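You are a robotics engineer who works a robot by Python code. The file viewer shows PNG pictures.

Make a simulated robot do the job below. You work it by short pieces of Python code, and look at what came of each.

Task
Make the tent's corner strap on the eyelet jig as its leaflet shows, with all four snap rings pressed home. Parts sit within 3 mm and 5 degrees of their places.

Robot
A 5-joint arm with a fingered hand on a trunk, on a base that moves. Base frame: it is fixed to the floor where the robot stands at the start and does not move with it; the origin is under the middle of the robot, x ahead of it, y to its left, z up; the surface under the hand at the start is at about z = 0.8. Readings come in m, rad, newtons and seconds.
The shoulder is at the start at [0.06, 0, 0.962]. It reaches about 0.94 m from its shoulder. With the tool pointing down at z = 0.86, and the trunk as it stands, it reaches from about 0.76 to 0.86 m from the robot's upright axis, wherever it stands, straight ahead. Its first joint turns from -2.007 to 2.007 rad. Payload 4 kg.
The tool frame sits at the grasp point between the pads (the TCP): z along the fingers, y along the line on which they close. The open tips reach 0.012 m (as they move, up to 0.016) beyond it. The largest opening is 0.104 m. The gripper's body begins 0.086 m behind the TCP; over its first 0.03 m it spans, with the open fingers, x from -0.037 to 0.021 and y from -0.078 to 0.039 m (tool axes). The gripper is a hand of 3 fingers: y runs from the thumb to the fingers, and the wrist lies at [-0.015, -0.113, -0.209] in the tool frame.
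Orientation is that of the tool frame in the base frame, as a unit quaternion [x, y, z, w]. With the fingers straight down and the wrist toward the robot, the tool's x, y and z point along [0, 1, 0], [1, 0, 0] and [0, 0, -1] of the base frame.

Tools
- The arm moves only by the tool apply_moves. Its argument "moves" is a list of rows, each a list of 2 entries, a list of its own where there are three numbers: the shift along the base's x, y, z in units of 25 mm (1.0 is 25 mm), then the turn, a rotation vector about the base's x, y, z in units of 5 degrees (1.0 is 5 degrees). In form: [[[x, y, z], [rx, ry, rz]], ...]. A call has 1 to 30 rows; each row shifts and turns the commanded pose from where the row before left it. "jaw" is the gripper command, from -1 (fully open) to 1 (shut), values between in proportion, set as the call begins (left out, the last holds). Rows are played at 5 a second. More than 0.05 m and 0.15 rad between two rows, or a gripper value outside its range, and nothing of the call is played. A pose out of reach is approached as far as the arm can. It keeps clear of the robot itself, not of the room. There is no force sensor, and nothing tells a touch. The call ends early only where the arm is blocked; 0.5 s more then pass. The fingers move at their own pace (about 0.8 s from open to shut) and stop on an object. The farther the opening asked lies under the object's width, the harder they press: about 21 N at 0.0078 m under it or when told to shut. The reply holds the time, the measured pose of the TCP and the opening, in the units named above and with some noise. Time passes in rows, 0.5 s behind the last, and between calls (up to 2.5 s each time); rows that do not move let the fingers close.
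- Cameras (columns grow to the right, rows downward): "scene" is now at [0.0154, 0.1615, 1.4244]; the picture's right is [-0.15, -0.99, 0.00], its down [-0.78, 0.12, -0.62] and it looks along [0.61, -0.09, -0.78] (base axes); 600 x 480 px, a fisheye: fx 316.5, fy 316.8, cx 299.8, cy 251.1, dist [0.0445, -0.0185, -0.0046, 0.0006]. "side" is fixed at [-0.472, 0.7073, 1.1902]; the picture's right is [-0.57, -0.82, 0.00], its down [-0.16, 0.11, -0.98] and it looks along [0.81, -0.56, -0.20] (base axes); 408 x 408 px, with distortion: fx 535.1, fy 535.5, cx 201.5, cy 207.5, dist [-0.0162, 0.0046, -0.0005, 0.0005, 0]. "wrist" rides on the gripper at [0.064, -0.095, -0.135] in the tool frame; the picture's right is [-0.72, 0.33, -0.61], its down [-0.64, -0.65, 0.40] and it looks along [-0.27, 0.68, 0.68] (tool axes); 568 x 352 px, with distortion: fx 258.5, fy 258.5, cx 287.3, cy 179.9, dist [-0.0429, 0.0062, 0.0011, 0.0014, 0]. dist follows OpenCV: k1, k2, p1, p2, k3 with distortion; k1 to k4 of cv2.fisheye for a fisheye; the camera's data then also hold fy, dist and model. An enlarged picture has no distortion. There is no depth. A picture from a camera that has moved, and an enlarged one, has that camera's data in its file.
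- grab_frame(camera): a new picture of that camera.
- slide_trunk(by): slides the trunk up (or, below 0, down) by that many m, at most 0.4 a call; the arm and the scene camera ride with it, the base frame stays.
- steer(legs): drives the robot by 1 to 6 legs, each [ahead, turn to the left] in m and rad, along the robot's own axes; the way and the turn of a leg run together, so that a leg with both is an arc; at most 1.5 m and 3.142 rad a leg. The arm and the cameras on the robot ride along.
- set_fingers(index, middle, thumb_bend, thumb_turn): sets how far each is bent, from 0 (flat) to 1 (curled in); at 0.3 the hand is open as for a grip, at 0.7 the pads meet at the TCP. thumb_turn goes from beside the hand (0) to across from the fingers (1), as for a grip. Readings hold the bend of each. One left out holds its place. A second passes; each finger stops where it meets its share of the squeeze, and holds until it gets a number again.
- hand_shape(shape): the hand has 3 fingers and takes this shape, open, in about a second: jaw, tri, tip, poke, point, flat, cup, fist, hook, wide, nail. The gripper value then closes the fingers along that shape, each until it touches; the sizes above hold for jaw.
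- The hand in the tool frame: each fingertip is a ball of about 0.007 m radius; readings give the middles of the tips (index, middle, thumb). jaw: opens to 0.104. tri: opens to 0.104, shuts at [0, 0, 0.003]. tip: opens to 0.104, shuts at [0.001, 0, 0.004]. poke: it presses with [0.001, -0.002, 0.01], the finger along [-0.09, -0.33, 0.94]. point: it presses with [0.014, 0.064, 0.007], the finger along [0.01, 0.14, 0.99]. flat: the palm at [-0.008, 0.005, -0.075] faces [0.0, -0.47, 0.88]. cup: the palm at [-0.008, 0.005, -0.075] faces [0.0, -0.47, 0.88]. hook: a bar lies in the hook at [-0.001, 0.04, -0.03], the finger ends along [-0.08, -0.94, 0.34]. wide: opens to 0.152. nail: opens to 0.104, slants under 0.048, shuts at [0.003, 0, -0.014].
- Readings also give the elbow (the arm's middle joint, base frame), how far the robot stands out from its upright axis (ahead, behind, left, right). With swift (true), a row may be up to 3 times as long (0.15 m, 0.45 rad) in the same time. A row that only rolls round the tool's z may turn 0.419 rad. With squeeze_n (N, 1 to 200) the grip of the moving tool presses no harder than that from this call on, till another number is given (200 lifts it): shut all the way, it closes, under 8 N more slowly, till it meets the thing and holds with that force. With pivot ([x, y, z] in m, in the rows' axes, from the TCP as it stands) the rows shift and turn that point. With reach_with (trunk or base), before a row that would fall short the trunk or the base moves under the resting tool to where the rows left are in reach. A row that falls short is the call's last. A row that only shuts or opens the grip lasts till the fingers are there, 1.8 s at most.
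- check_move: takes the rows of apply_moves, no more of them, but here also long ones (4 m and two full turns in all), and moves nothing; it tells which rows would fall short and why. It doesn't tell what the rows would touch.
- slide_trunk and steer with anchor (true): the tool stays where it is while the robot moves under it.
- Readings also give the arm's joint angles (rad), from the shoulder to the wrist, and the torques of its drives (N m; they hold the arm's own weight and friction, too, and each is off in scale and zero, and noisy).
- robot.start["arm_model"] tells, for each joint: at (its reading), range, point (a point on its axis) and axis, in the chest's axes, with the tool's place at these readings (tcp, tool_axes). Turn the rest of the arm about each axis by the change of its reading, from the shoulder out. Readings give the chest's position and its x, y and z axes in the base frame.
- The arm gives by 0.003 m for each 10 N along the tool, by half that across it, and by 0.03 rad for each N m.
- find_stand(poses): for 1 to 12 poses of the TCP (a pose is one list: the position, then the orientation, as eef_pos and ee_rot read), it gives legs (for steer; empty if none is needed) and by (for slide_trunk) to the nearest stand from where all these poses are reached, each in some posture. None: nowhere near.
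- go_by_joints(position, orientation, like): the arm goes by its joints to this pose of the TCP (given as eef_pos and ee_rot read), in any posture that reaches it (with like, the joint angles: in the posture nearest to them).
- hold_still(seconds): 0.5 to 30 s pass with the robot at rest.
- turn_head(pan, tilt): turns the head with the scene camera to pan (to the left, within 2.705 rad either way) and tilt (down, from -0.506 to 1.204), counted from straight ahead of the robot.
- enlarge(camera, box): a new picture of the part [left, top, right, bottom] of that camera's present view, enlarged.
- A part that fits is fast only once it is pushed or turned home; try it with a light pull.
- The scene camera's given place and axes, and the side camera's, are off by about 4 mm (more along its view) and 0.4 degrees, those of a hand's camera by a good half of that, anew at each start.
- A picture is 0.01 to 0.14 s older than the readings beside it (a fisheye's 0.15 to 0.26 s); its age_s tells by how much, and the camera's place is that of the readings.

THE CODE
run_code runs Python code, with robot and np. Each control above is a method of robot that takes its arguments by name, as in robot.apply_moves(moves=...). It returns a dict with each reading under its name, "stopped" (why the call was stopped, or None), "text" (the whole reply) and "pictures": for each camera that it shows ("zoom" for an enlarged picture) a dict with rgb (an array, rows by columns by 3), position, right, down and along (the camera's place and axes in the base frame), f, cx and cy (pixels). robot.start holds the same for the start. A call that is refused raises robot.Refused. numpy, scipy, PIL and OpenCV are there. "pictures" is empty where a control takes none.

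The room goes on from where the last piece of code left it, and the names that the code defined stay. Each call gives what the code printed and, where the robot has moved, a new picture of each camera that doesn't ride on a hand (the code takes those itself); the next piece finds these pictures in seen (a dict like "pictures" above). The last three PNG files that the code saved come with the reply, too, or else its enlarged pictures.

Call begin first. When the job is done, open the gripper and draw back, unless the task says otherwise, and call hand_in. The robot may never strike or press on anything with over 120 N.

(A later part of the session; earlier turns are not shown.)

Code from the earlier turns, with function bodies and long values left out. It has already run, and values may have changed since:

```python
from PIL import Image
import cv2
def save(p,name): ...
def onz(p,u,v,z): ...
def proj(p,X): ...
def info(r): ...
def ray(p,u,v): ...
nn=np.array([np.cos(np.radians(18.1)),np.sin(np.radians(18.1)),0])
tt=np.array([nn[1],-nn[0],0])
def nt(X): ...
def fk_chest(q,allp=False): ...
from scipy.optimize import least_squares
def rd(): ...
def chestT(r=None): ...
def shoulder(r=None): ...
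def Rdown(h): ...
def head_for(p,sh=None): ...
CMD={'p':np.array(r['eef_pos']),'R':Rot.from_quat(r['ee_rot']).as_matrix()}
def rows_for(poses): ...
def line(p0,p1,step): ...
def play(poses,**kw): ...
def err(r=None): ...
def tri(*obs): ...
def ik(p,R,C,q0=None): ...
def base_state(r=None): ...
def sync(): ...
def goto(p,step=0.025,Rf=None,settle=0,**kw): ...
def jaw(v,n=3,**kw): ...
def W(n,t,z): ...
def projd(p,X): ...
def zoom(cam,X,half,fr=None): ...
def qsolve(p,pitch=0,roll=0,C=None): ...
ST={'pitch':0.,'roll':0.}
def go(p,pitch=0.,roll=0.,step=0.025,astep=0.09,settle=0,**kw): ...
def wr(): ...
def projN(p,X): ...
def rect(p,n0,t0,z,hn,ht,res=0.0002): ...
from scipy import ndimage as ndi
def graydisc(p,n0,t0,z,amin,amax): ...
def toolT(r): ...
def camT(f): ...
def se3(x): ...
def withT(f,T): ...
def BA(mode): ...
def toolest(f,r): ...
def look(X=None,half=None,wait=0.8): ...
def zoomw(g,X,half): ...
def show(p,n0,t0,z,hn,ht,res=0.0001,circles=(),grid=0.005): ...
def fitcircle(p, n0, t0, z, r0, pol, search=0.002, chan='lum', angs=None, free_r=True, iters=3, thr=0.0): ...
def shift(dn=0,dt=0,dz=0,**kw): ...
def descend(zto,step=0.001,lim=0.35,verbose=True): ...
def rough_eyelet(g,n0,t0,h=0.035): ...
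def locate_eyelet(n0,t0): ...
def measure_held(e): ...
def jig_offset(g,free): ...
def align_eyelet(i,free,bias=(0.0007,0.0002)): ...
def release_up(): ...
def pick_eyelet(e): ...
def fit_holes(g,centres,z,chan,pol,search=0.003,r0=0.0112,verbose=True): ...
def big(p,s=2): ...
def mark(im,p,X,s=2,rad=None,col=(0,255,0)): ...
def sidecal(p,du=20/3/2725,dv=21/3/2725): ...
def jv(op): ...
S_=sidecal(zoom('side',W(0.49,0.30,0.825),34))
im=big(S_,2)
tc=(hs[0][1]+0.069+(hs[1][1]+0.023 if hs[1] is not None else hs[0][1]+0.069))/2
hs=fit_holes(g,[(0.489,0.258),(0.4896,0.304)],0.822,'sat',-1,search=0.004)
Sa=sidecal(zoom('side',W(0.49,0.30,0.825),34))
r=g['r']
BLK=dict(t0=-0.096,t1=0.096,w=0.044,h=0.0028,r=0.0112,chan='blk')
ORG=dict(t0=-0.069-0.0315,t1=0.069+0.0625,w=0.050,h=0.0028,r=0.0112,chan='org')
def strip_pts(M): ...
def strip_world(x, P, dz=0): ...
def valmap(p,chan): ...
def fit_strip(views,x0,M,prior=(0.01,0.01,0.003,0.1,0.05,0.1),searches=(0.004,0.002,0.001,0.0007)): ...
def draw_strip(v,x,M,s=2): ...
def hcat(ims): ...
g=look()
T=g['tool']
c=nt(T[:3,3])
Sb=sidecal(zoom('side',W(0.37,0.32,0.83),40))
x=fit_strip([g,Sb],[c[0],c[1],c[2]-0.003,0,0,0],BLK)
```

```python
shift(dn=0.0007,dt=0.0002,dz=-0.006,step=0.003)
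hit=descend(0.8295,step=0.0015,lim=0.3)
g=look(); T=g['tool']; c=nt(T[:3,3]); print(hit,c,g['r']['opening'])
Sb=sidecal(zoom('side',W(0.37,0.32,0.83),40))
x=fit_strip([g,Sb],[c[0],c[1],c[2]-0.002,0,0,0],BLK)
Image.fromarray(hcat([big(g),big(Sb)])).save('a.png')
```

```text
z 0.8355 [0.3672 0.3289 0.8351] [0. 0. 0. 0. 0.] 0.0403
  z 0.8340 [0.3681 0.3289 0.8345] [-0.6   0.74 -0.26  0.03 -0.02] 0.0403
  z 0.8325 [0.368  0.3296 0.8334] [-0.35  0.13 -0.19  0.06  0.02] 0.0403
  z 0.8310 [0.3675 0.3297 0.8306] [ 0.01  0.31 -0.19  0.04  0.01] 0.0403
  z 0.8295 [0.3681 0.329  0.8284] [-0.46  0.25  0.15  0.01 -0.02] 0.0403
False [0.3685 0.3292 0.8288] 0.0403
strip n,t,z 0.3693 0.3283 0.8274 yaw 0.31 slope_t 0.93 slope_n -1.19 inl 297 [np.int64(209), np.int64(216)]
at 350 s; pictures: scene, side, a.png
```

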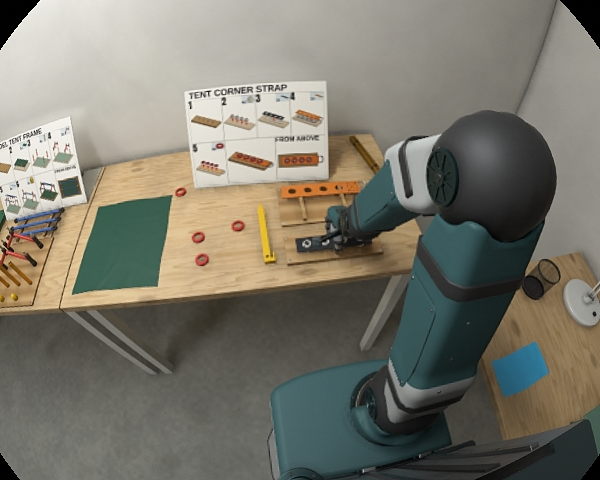

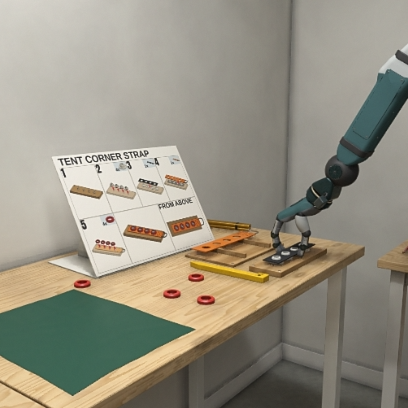

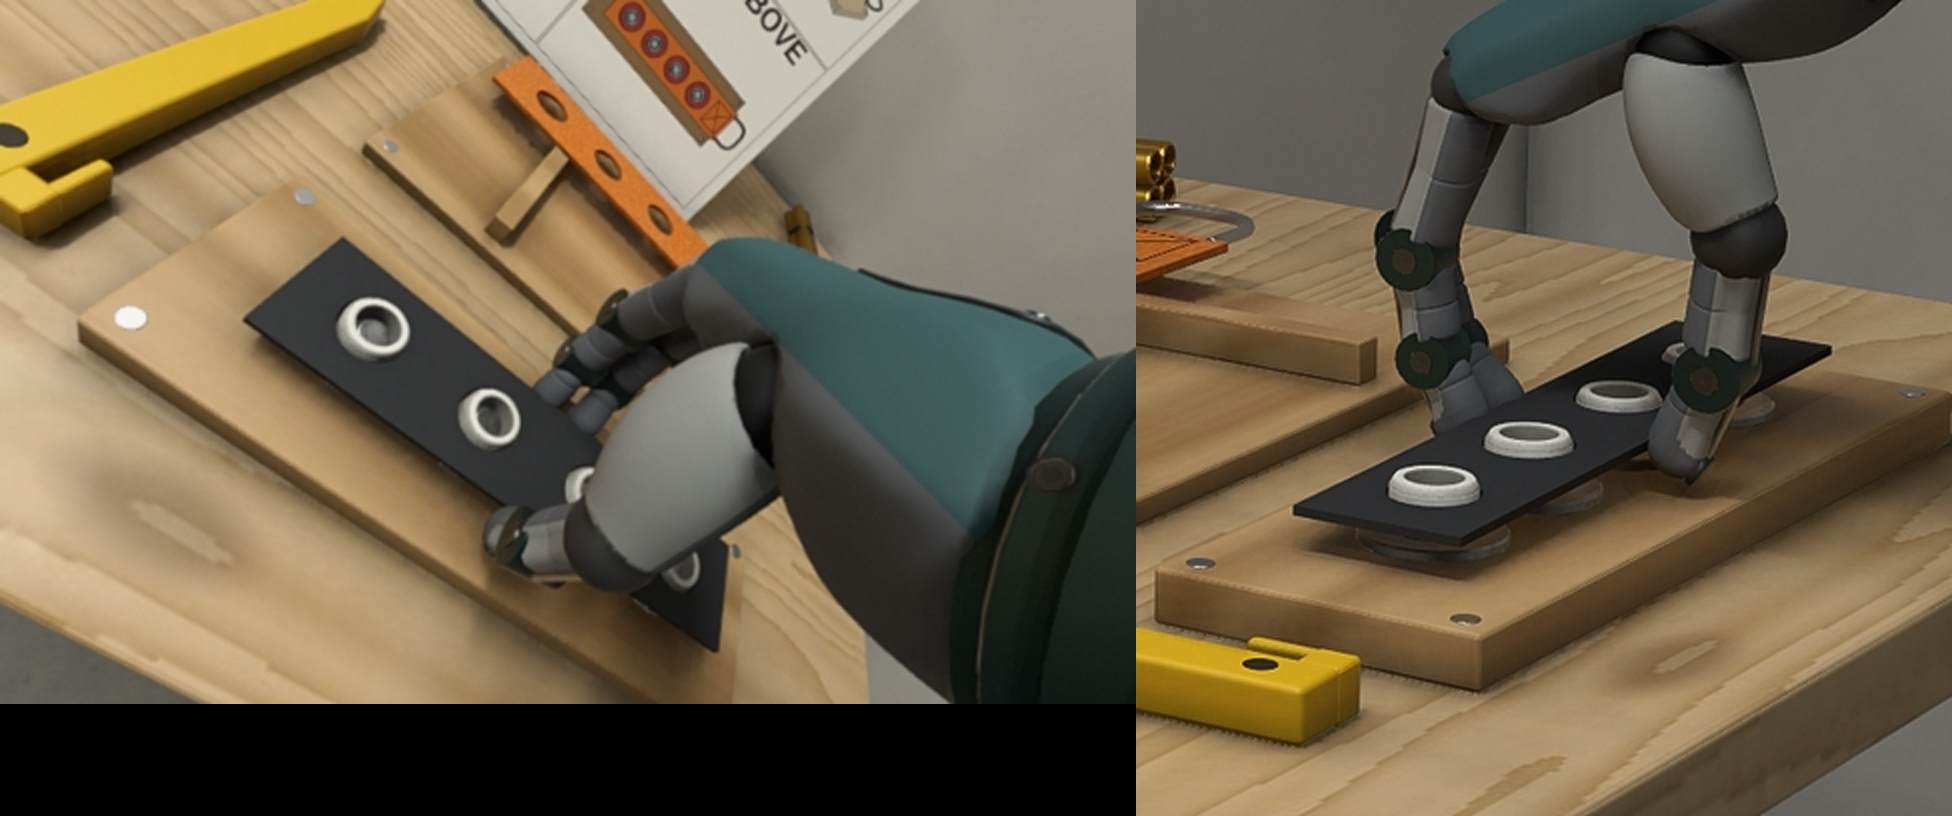

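```python
hit=descend(0.8245,step=0.001,lim=0.2)
shift(dz=0.001); r=jaw(jv(0.052),n=4)
shift(dz=0.02,step=0.006); shift(dz=0.025)
g=look(); Sb=sidecal(zoom('side',W(0.37,0.32,0.82),40))
x=fit_strip([g,Sb],[0.369,0.3285,0.8195,0,0,0],BLK)
Image.fromarray(hcat([big(g),big(Sb)])).save('a.png')
go(W(0.52,0.40,0.885),0,0.25); g=look(); Sb=sidecal(zoom('side',W(0.56,0.33,0.82),40))
xo=fit_strip([g,Sb],[0.562,0.3147,0.822,0,0,0],ORG)
Image.fromarray(hcat([draw_strip(g,xo,ORG),draw_strip(Sb,xo,ORG)])).save('b.png')
```

```text
z 0.8285 [0.368  0.329  0.8284] [0. 0. 0. 0. 0.] 0.0403
  z 0.8275 [0.3697 0.3304 0.8269] [-0.14  0.35  0.04 -0.06  0.  ] 0.0403
  z 0.8265 [0.37   0.3289 0.8273] [-0.08  0.    0.29  0.02  0.  ] 0.0412
  z 0.8255 [0.3701 0.3286 0.8269] [-0.07  0.16  0.73  0.27  0.01] 0.0396
strip n,t,z 0.3695 0.3274 0.8197 yaw 0.46 slope_t -0.09 slope_n -0.67 inl 332 [np.int64(235), np.int64(205)]
strip n,t,z 0.5652 0.3136 0.8237 yaw -0.98 slope_t 0.03 slope_n 0.14 inl 260 [np.int64(306), np.int64(310)]
at 360 s; pictures: scene, side, a.png, b.png
```

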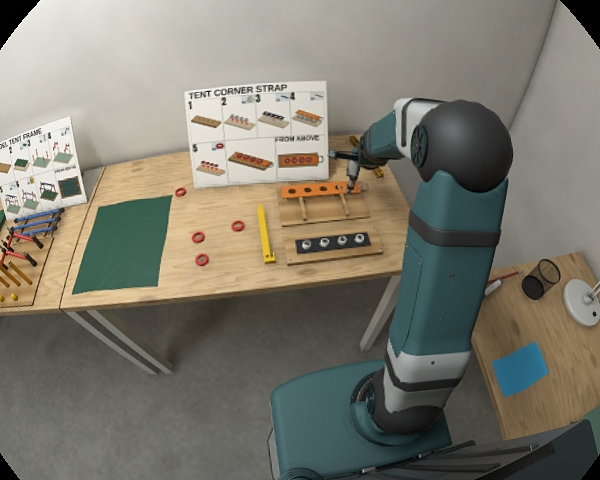

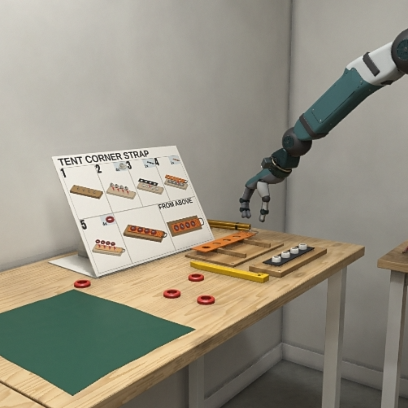

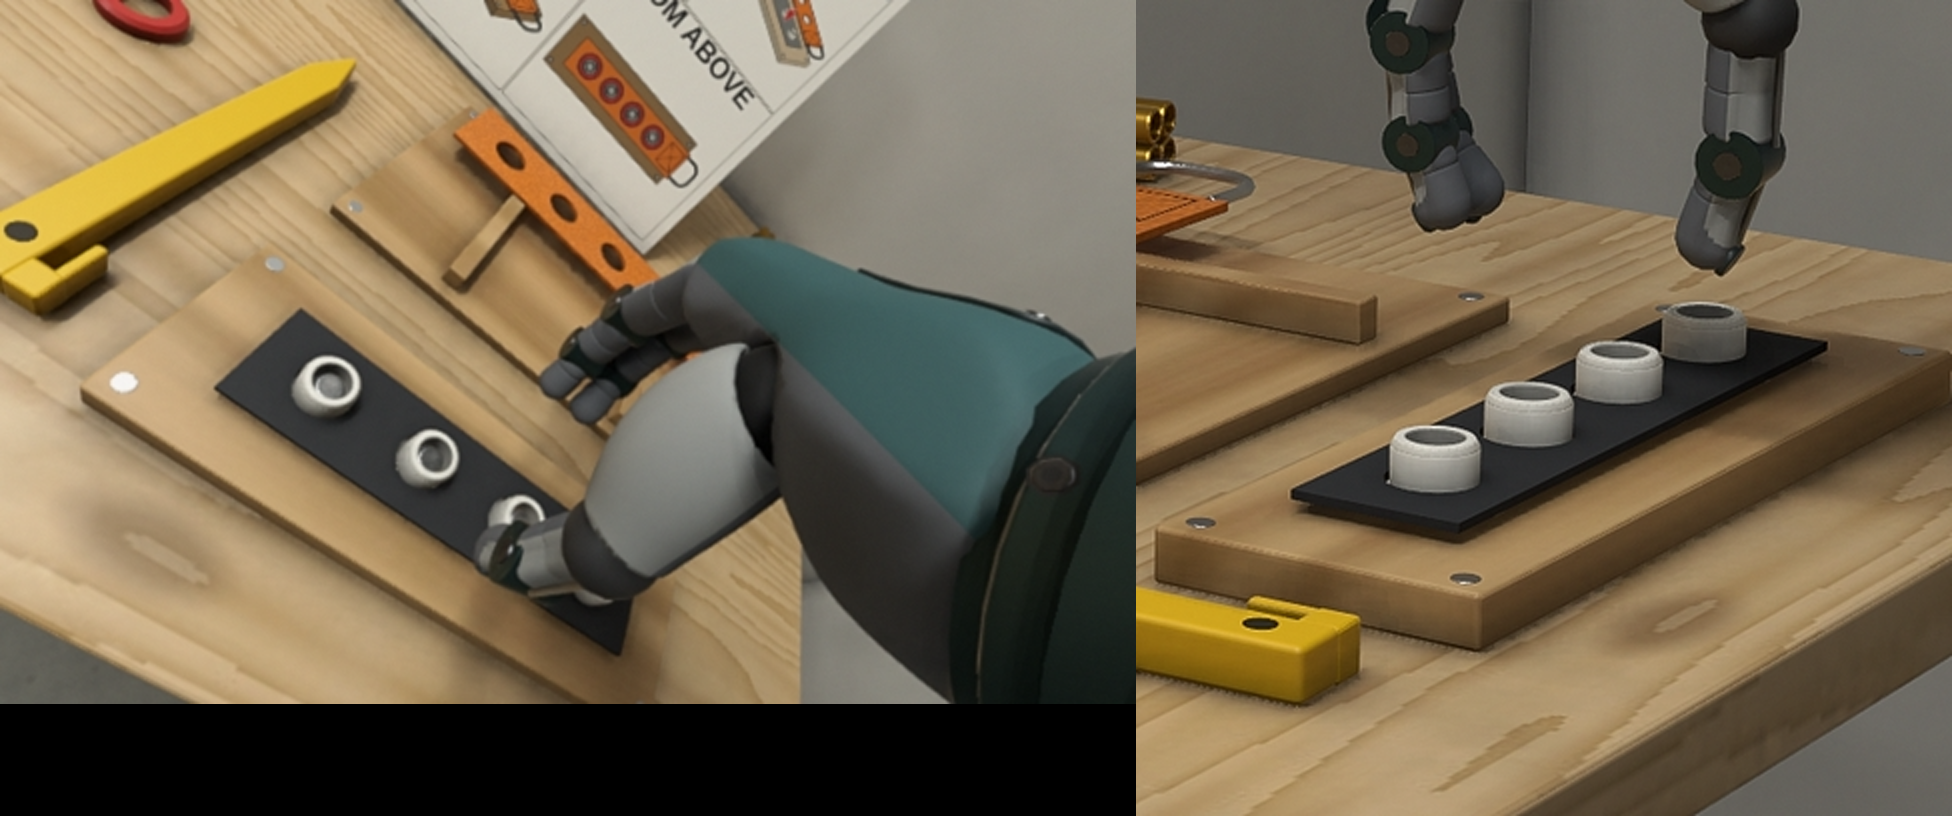

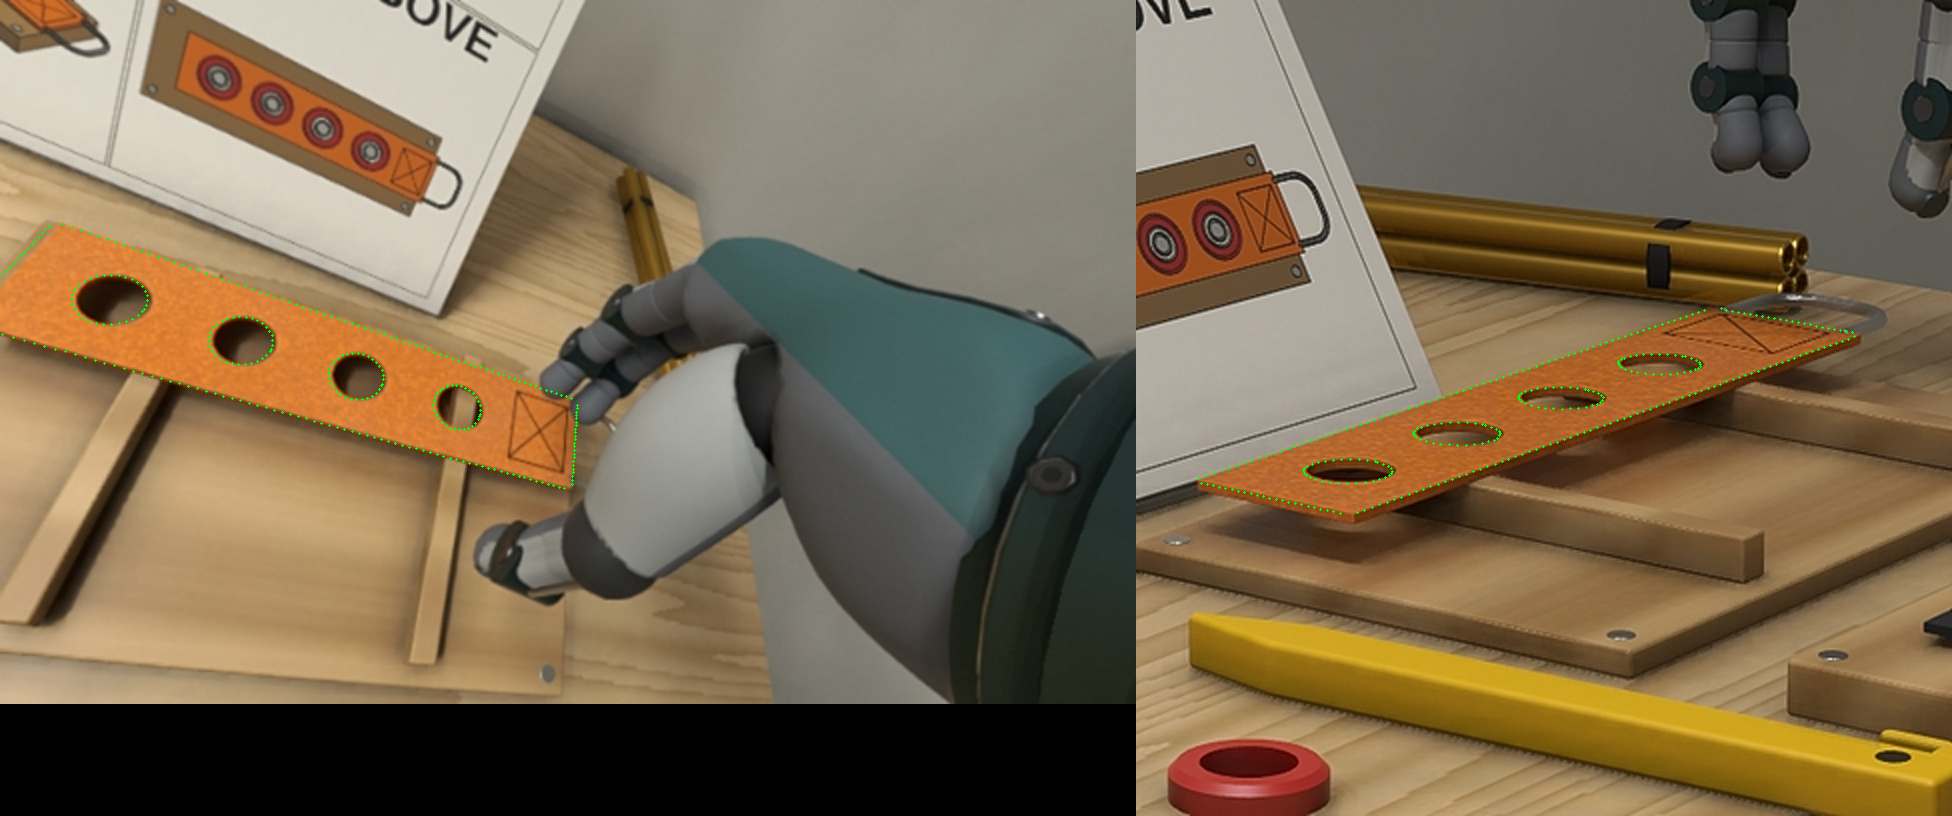

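```python
def heading(R): 
    y=R[:,1]; return np.degrees(np.arctan2(y[1],y[0]))-18.1
for ro in (0,0.06,-0.06):
    q,R,e=qsolve(W(0.369,0.350,0.84),-0.02,ro); q2,R2,e=qsolve(W(0.565,0.335,0.826),-0.02,ro); print(ro,heading(R),heading(R2),R[2,0])
q,R,e=qsolve(W(0.369,0.3285,0.84),-0.02,0); print('black',heading(R))
ro=0.062 if heading(qsolve(W(0.369,0.350,0.84),-0.02,0.06)[1])>heading(qsolve(W(0.369,0.350,0.84),-0.02,0)[1]) else -0.062
go(W(0.565,0.335,0.87),-0.02,ro); jaw(jv(0.058),n=3); go(W(0.565,0.335,0.838),-0.02,ro,step=0.008)
hit=descend(0.8263,step=0.002,lim=0.25)
g=look(); r=g['r']; T=g['tool']; print(hit,nt(T[:3,3]),r['fingertips'],r['opening'])
S_=sidecal(zoom('side',W(0.565,0.32,0.825),34)); im=big(S_,2)
for tip in r['fingertips']: mark(im,S_,(T@np.r_[tip,1])[:3],2,0.007,(0,255,0))
ORG.update(t0=-0.069-0.0305,t1=0.069+0.0615)
xo=fit_strip([g,S_],xo,ORG)
Image.fromarray(hcat([big(g),im])).save('a.png')
```

```text
0 -3.8832860842702566 -1.2637845722123622 -3.392816414147063e-05
0.06 -6.91221849344652 -4.202851153807872 0.0370138102369976
-0.06 -0.8470264999494468 1.6803064916277535 -0.037081569028525996
black -0.968156790181439
  z 0.8360 [0.5633 0.3353 0.8363] [0. 0. 0. 0. 0.] 0.0573
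  z 0.8340 [0.5631 0.3348 0.8347] [ 0.01 -0.07  0.08  0.   -0.04] 0.0573
  z 0.8320 [0.564  0.3338 0.8313] [ 0.01 -0.17 -0.02  0.01 -0.05] 0.0573
  z 0.8300 [0.5645 0.3349 0.8302] [-0.09 -0.05  0.33  0.01 -0.02] 0.0573
  z 0.8280 [0.563  0.3339 0.8278] [-0.36 -0.42  0.48  0.04  0.01] 0.0573
  z 0.8263 [0.5628 0.3347 0.8244] [-0.16  0.03  0.13  0.   -0.06] 0.0573
False [0.5628 0.3347 0.8253] [[0.0086, 0.0362, 0.0041], [-0.0078, 0.0359, 0.0028], [0.0005, -0.0369, 0.003]] 0.0573
strip n,t,z 0.5655 0.3143 0.8236 yaw -1.05 slope_t 0.07 slope_n 0.06 inl 295 [np.int64(261), np.int64(278)]
at 368 s; pictures: scene, side, a.png
```

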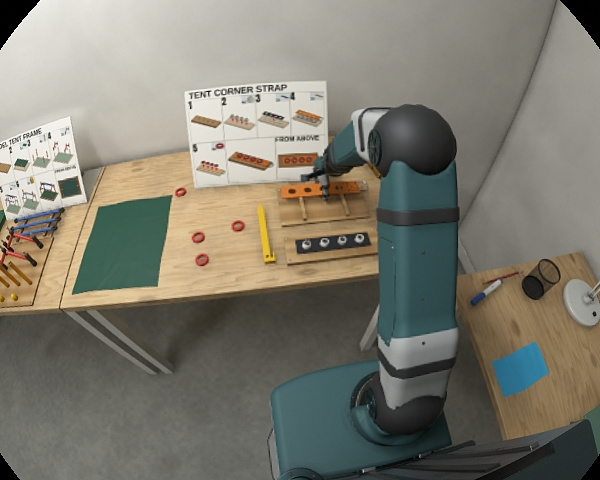

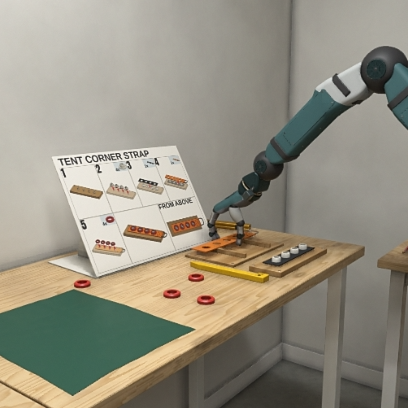

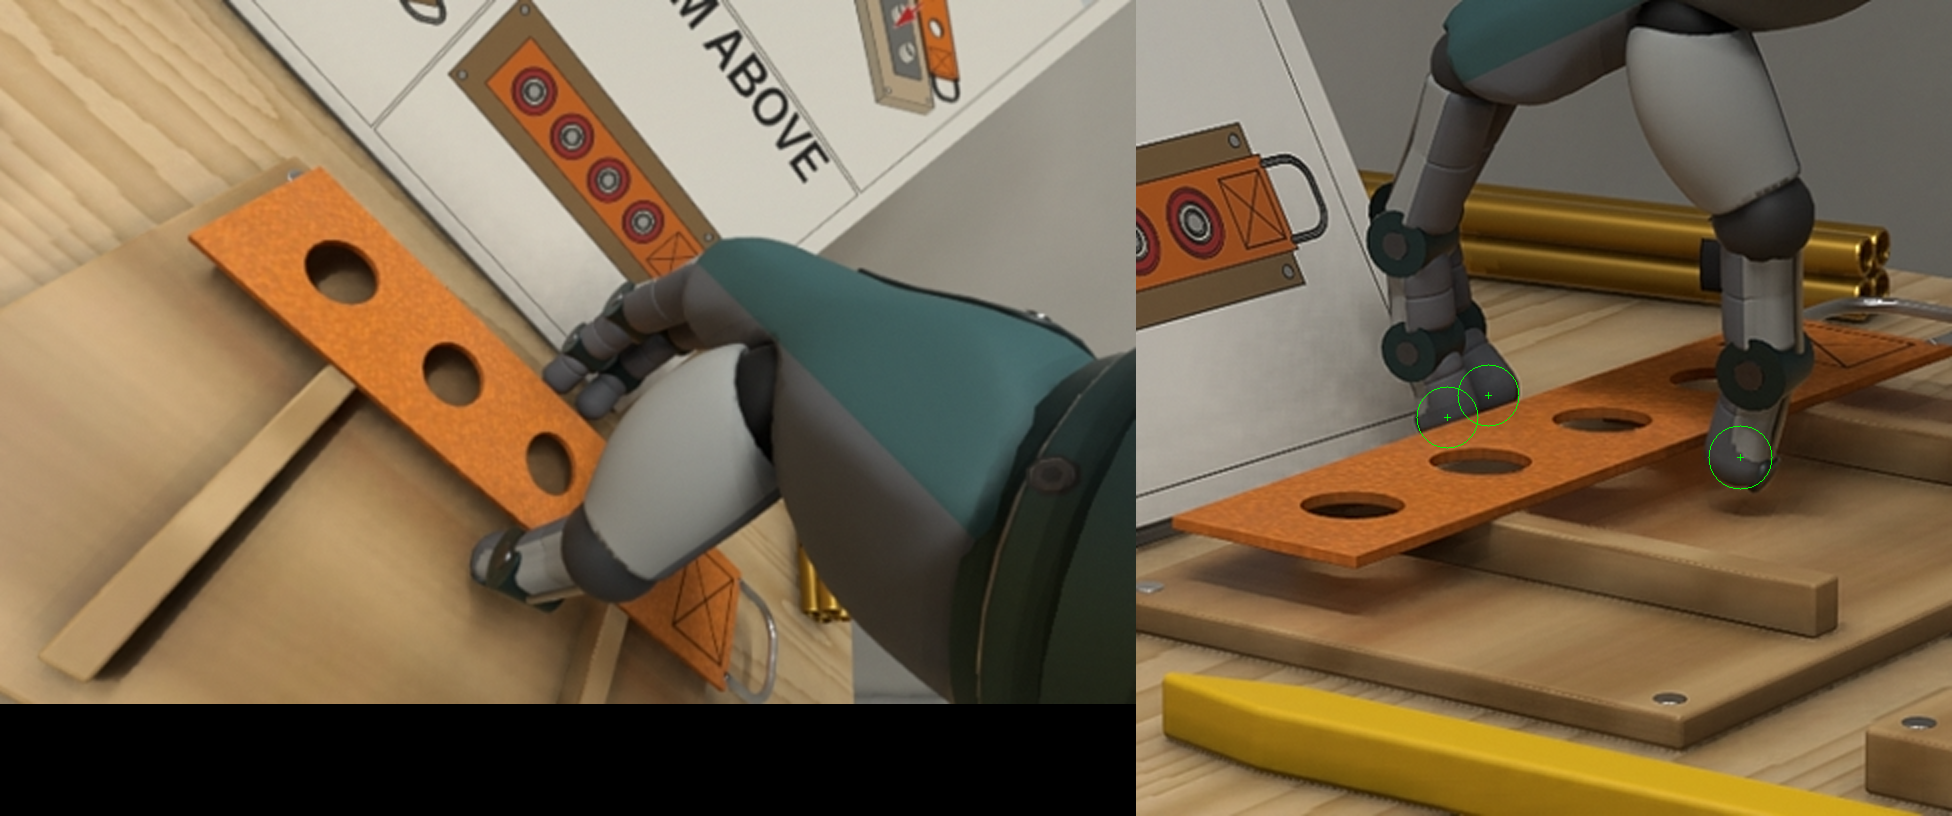

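```python
shift(dn=0.0018,dz=0.0005)
r=jaw(jv(0.054),n=2); r=jaw(jv(0.0495),n=3,squeeze_n=8); print(r['opening'],r['fingertips'])
r=jaw(jv(0.0445),n=4); print(r['opening'],r['fingertips'])
g=look(); T=g['tool']; print(nt(T[:3,3]))
Sa=sidecal(zoom('side',W(0.565,0.33,0.825),40)); x1=fit_strip([g,Sa],xo,ORG)
if abs(x1[5])<0.08:
    shift(dz=0.007,step=0.002,settle=1)
g=look(wait=1.5); r=g['r']; T=g['tool']; print(nt(T[:3,3]),r['fingertips'],r['opening']); save(g,'b.png')
Sb=sidecal(zoom('side',W(0.565,0.33,0.825),40)); x2=fit_strip([g,Sb],x1+[0,0,0.006,0,0,0],ORG)
Image.fromarray(np.hstack([big(Sa),draw_strip(Sb,x2,ORG)])).save('a.png')
```

```text
0.0506 [[0.0072, 0.0323, 0.0034], [-0.0082, 0.0319, 0.0043], [-0.0005, -0.0331, 0.0034]]
0.046 [[0.0079, 0.0297, 0.0046], [-0.009, 0.0297, 0.0034], [-0.0005, -0.0312, 0.0028]]
[0.5644 0.335  0.8267]
strip n,t,z 0.5656 0.3145 0.8231 yaw -0.20 slope_t -0.00 slope_n 0.32 inl 275 [np.int64(262), np.int64(283)]
[0.5659 0.3355 0.833 ] [[0.0078, 0.031, 0.0041], [-0.0095, 0.0301, 0.0046], [-0.0005, -0.0312, 0.0028]] 0.0467
strip n,t,z 0.5684 0.3149 0.8300 yaw -3.67 slope_t 0.38 slope_n 2.13 inl 120 [np.int64(210), np.int64(159)]
at 375 s; pictures: scene, side, b.png, a.png
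```

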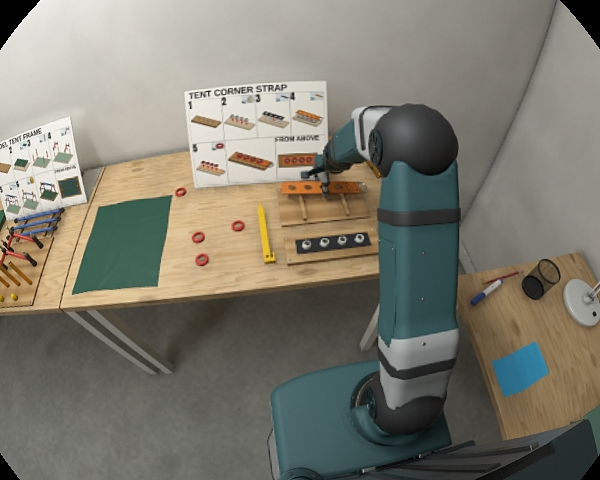

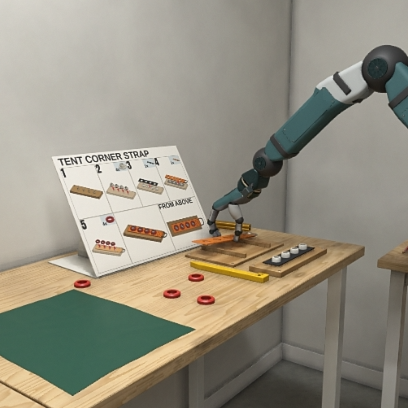

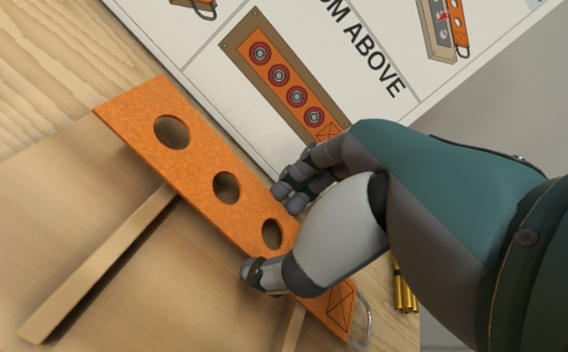

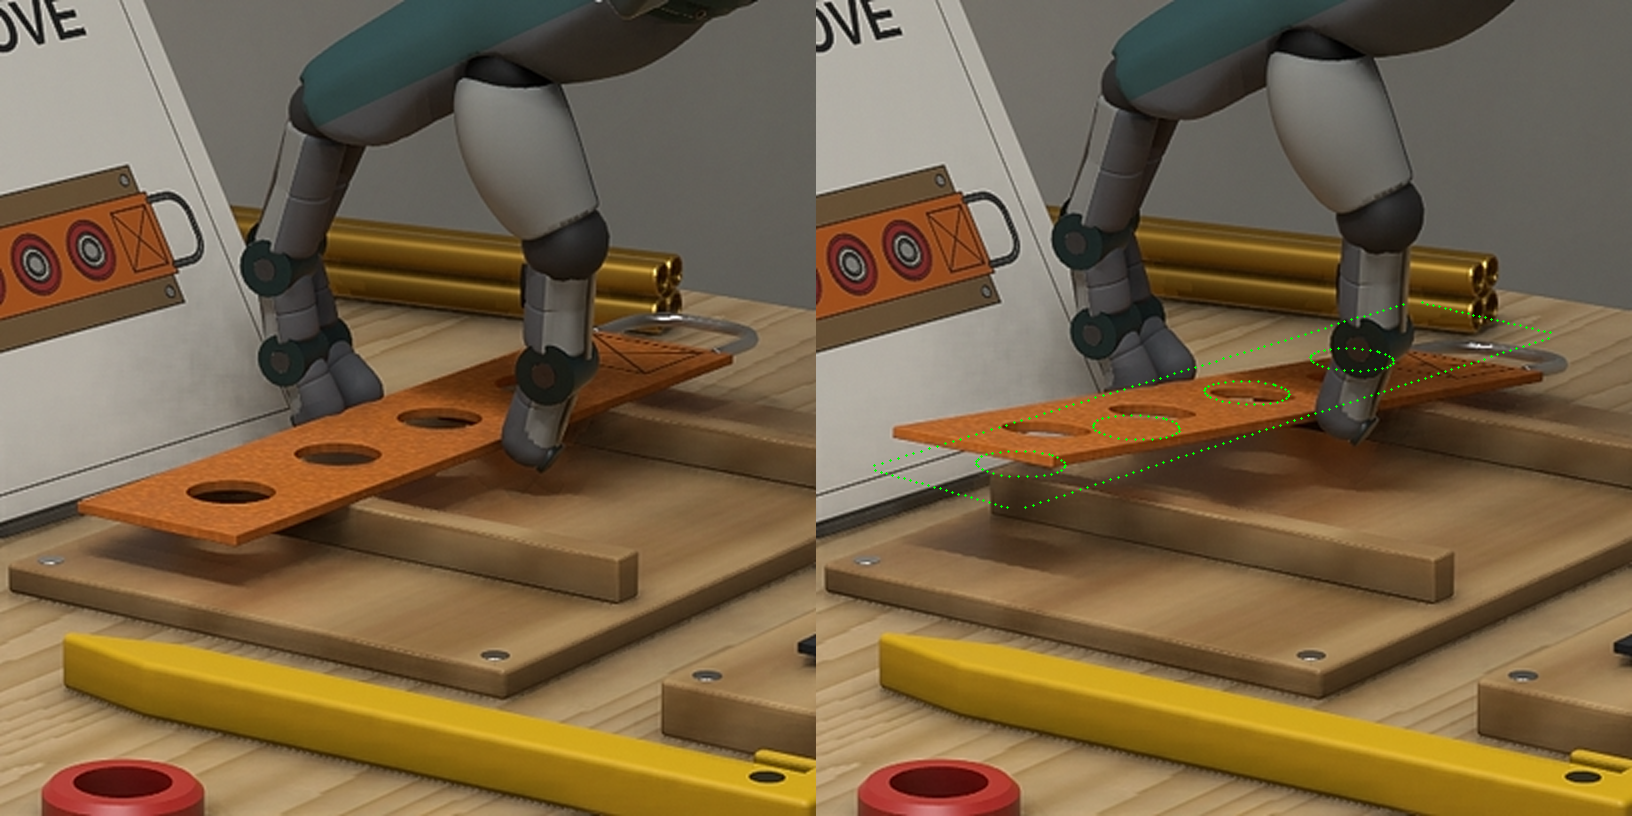

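```python
def fit_multi(views,x0,M,tg,slopes=(-0.08,-0.04,0,0.04,0.08)):
    import io,contextlib
    best=None
    for s in slopes:
        xs=np.array(x0,float); xs[4]=s; xs[2]=x0[2]-s*(tg-x0[1])
        buf=io.StringIO()
        with contextlib.redirect_stdout(buf): x=fit_strip(views,xs,M)
        line_=buf.getvalue(); k=int(line_.split('inl')[1].split()[0])
        if best is None or k>best[0]: best=(k,x,line_)
    print(best[2],end=''); return best[1]
def regrip(t_,ro,xo,lift=0.005):
    c=nt(CMD['p']); go(W(c[0],c[1],0.8268),-0.02,ST['roll'],step=0.002,settle=1)
    jaw(jv(0.056),n=3)
    go(W(c[0],t_,0.8266),-0.02,ro,step=0.004,settle=1)
    jaw(jv(0.0495),n=3); r=jaw(jv(0.044),n=4); print(r['opening'],r['fingertips'])
    g=look(); print(nt(g['tool'][:3,3]))
    Sa=sidecal(zoom('side',W(0.565,0.33,0.825),40)); x1=fit_strip([g,Sa],xo,ORG)
    if abs(x1[5])>0.08: return x1,x1,g,Sa,Sa
    shift(dz=lift,step=0.002,settle=1)
    g=look(wait=1.5); r=g['r']; print(nt(g['tool'][:3,3]),r['fingertips'],r['opening'])
    Sb=sidecal(zoom('side',W(0.565,0.33,0.825),40)); x2=fit_multi([g,Sb],x1+[0,0,lift,0,0,0],ORG,t_)
    Image.fromarray(hcat([big(Sa),draw_strip(Sb,x2,ORG)])).save('a.png')
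    return x1,x2,g,Sa,Sb
x1,x2,g,Sa,Sb=regrip(0.349,-0.09,x1)
```

```text
0.0459 [[0.0091, 0.0306, 0.0035], [-0.0078, 0.0298, 0.004], [0.0007, -0.0312, 0.0027]]
[0.565  0.3496 0.8244]
strip n,t,z 0.5642 0.3143 0.8235 yaw 1.36 slope_t 0.15 slope_n 0.66 inl 250 [np.int64(263), np.int64(283)]
[0.5651 0.3497 0.8309] [[0.0091, 0.0306, 0.0035], [-0.0078, 0.0298, 0.004], [0.0007, -0.0312, 0.0027]] 0.0464
strip n,t,z 0.5650 0.3144 0.8285 yaw 1.17 slope_t 0.46 slope_n 0.90 inl 282 [np.int64(262), np.int64(282)]
at 385 s; pictures: scene, side, a.png
```

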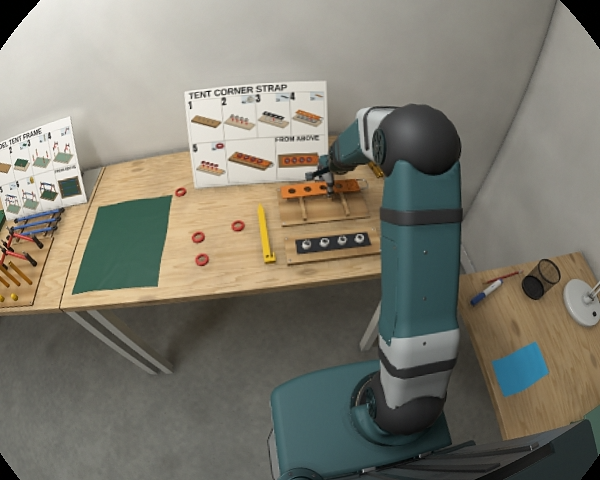

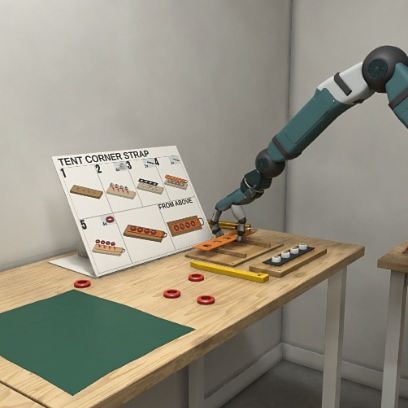

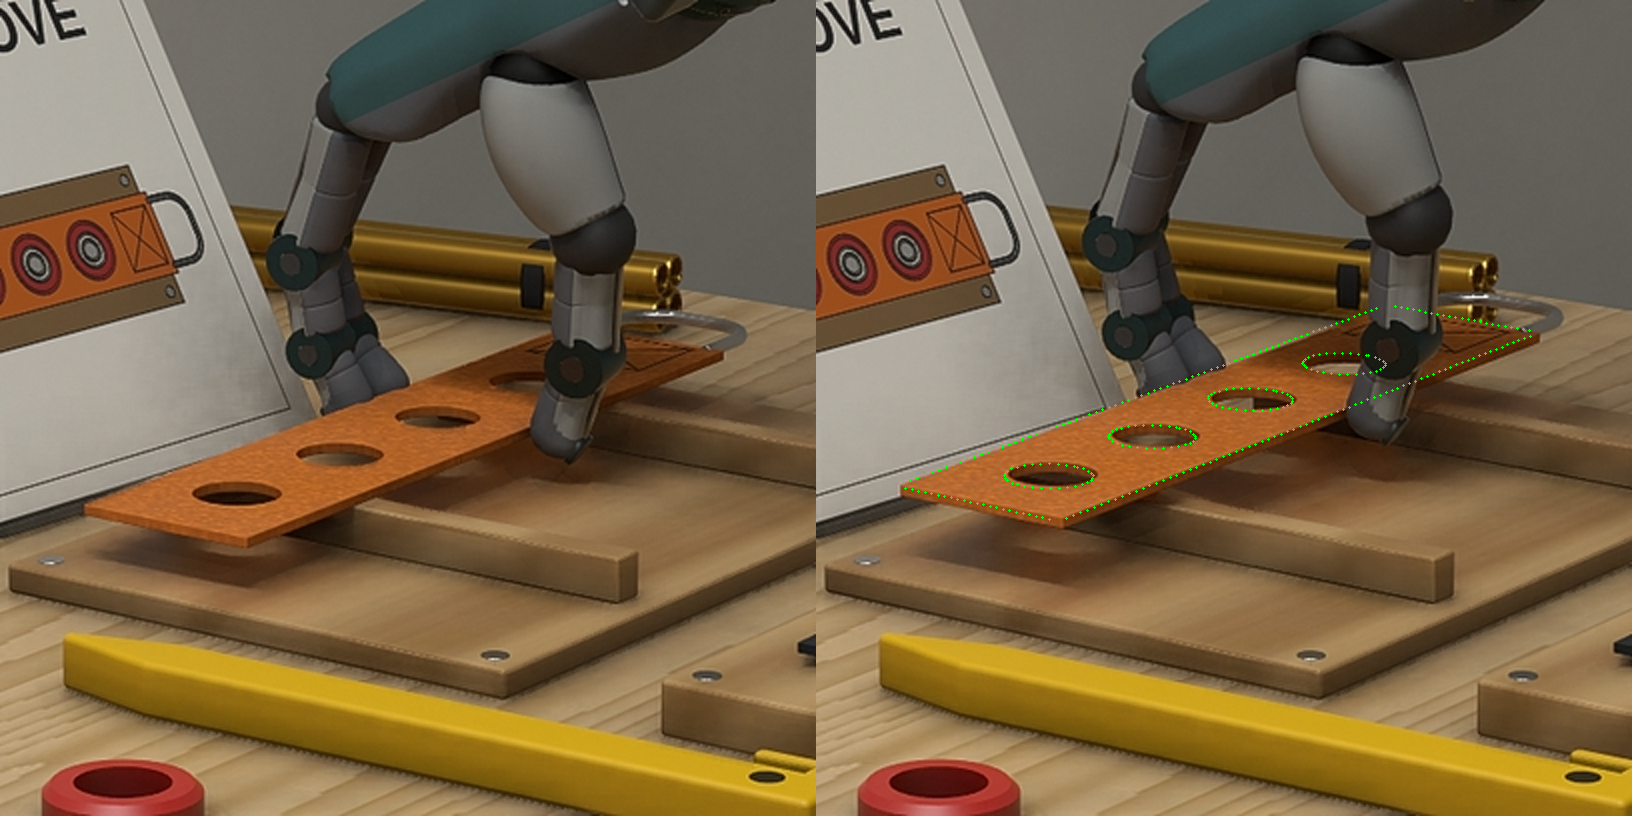

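```python
shift(dz=0.025,step=0.005); go(W(0.369,0.3637,0.858),-0.02,-0.13,step=0.012); go(W(0.369,0.3637,0.845),-0.02,-0.13,step=0.004)
def measure_org(x0):
    g=look(); c=nt(g['tool'][:3,3]); print('tool',c,g['r']['opening'])
    Sb=sidecal(zoom('side',W(0.37,0.33,0.83),44))
    x=fit_multi([g,Sb],[c[0]+x0[0],c[1]-0.0353,c[2]-0.002,x0[3],0,0],ORG,c[1],slopes=(0,0.03,0.06))
    Image.fromarray(hcat([draw_strip(g,x,ORG),draw_strip(Sb,x,ORG)])).save('a.png')
    print('jig',jig_offset(g,[]))
    return x,g,Sb
x,g,Sb=measure_org([0,0,0,0.005])
```

```text
tool [0.3677 0.3641 0.8453] 0.0458
strip n,t,z 0.3681 0.3297 0.8404 yaw 0.07 slope_t 3.97 slope_n 1.13 inl 302 [np.int64(264), np.int64(292)]
    s3 [0.5055 0.4965]
jig [0.0005 0.0005]
at 392 s; pictures: scene, side, a.png
```

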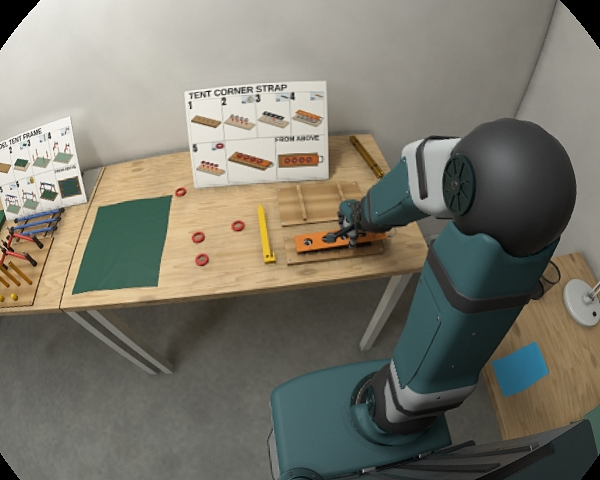

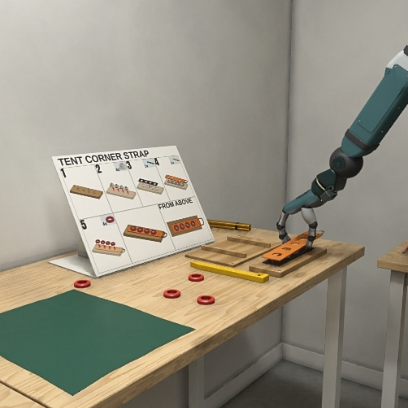

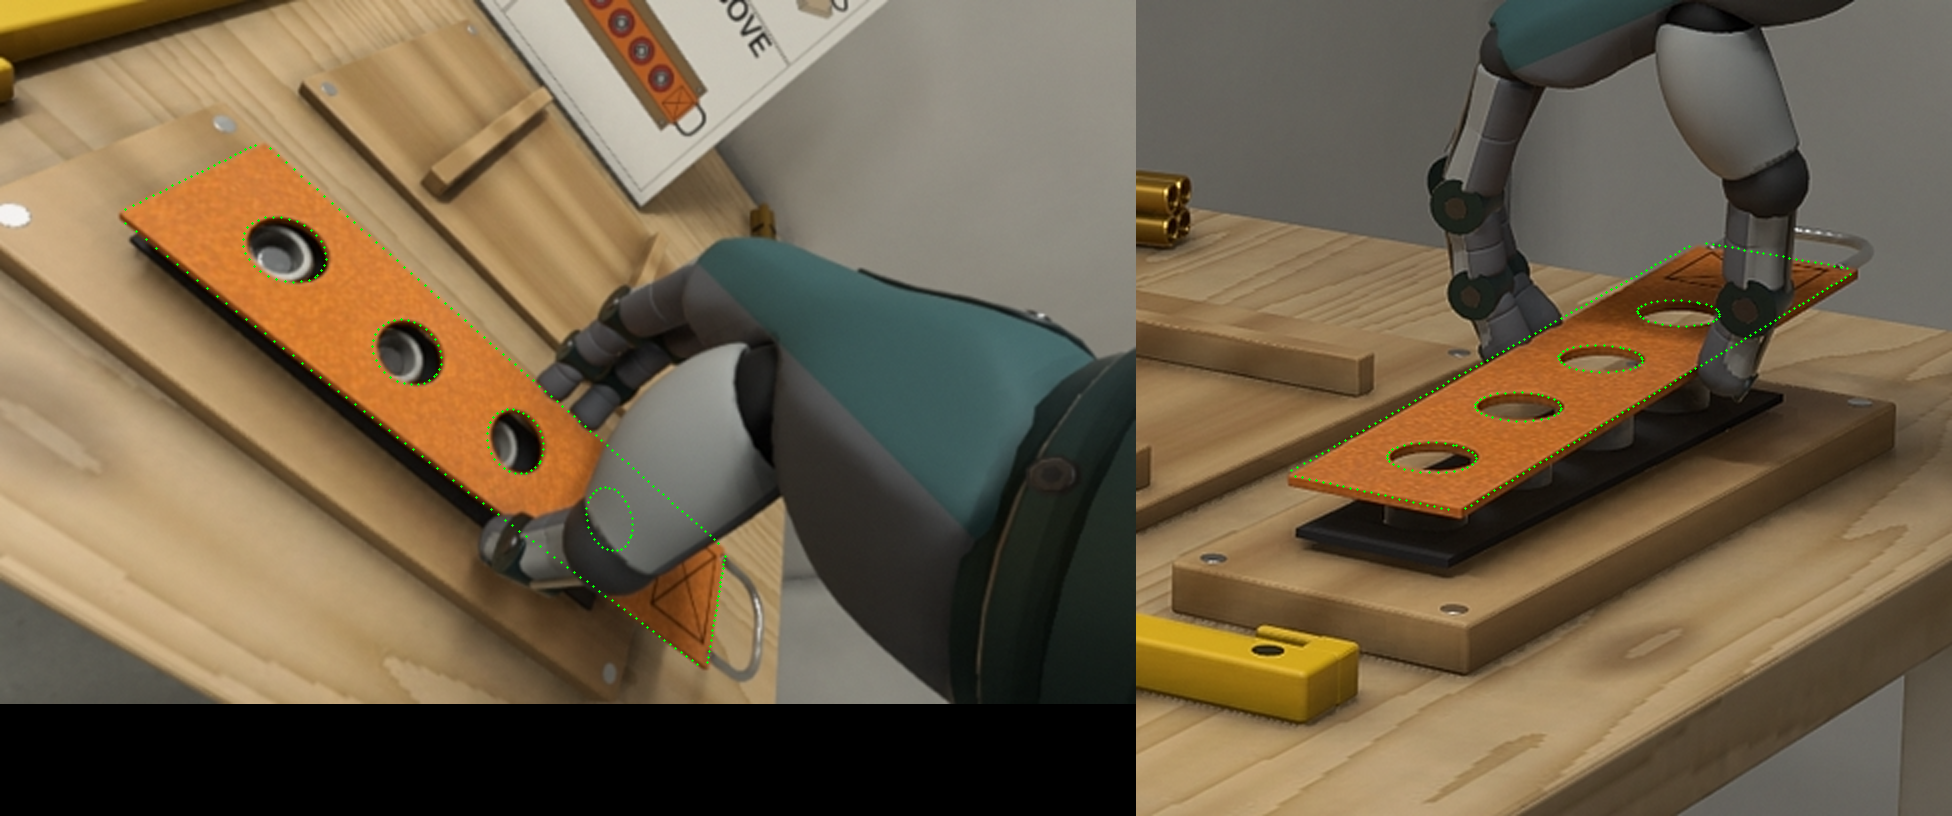

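```python
shift(dn=0.0012,dt=-0.0015,dz=-0.001)
hit=descend(0.833,step=0.002,lim=0.25)
x,g,Sb=measure_org([0,0,0,0.005]); Image.fromarray(hcat([big(g),big(Sb)])).save('a.png')
```

```text
z 0.8420 [0.3692 0.3632 0.8415] [0. 0. 0. 0. 0.] 0.0458
  z 0.8400 [0.3694 0.3614 0.8406] [ 0.04 -0.25  0.3   0.05 -0.02] 0.0458
  z 0.8380 [0.3704 0.3605 0.8392] [-0.2  -0.32  0.77  0.07  0.  ] 0.0458
  z 0.8360 [0.3701 0.3623 0.8364] [-0.07 -0.68  0.79  0.05 -0.05] 0.0458
  z 0.8340 [0.3686 0.3623 0.8336] [ 0.1  -0.9   0.31  0.1  -0.06] 0.0465
  z 0.8330 [0.3693 0.3628 0.8324] [ 0.14 -0.72  0.64  0.05 -0.08] 0.0459
tool [0.3692 0.3624 0.8321] 0.0465
strip n,t,z 0.3689 0.3287 0.8287 yaw 0.54 slope_t 3.05 slope_n -0.12 inl 257 [np.int64(260), np.int64(285)]
jig [0. 0.]
at 397 s; pictures: scene, side, a.png
```

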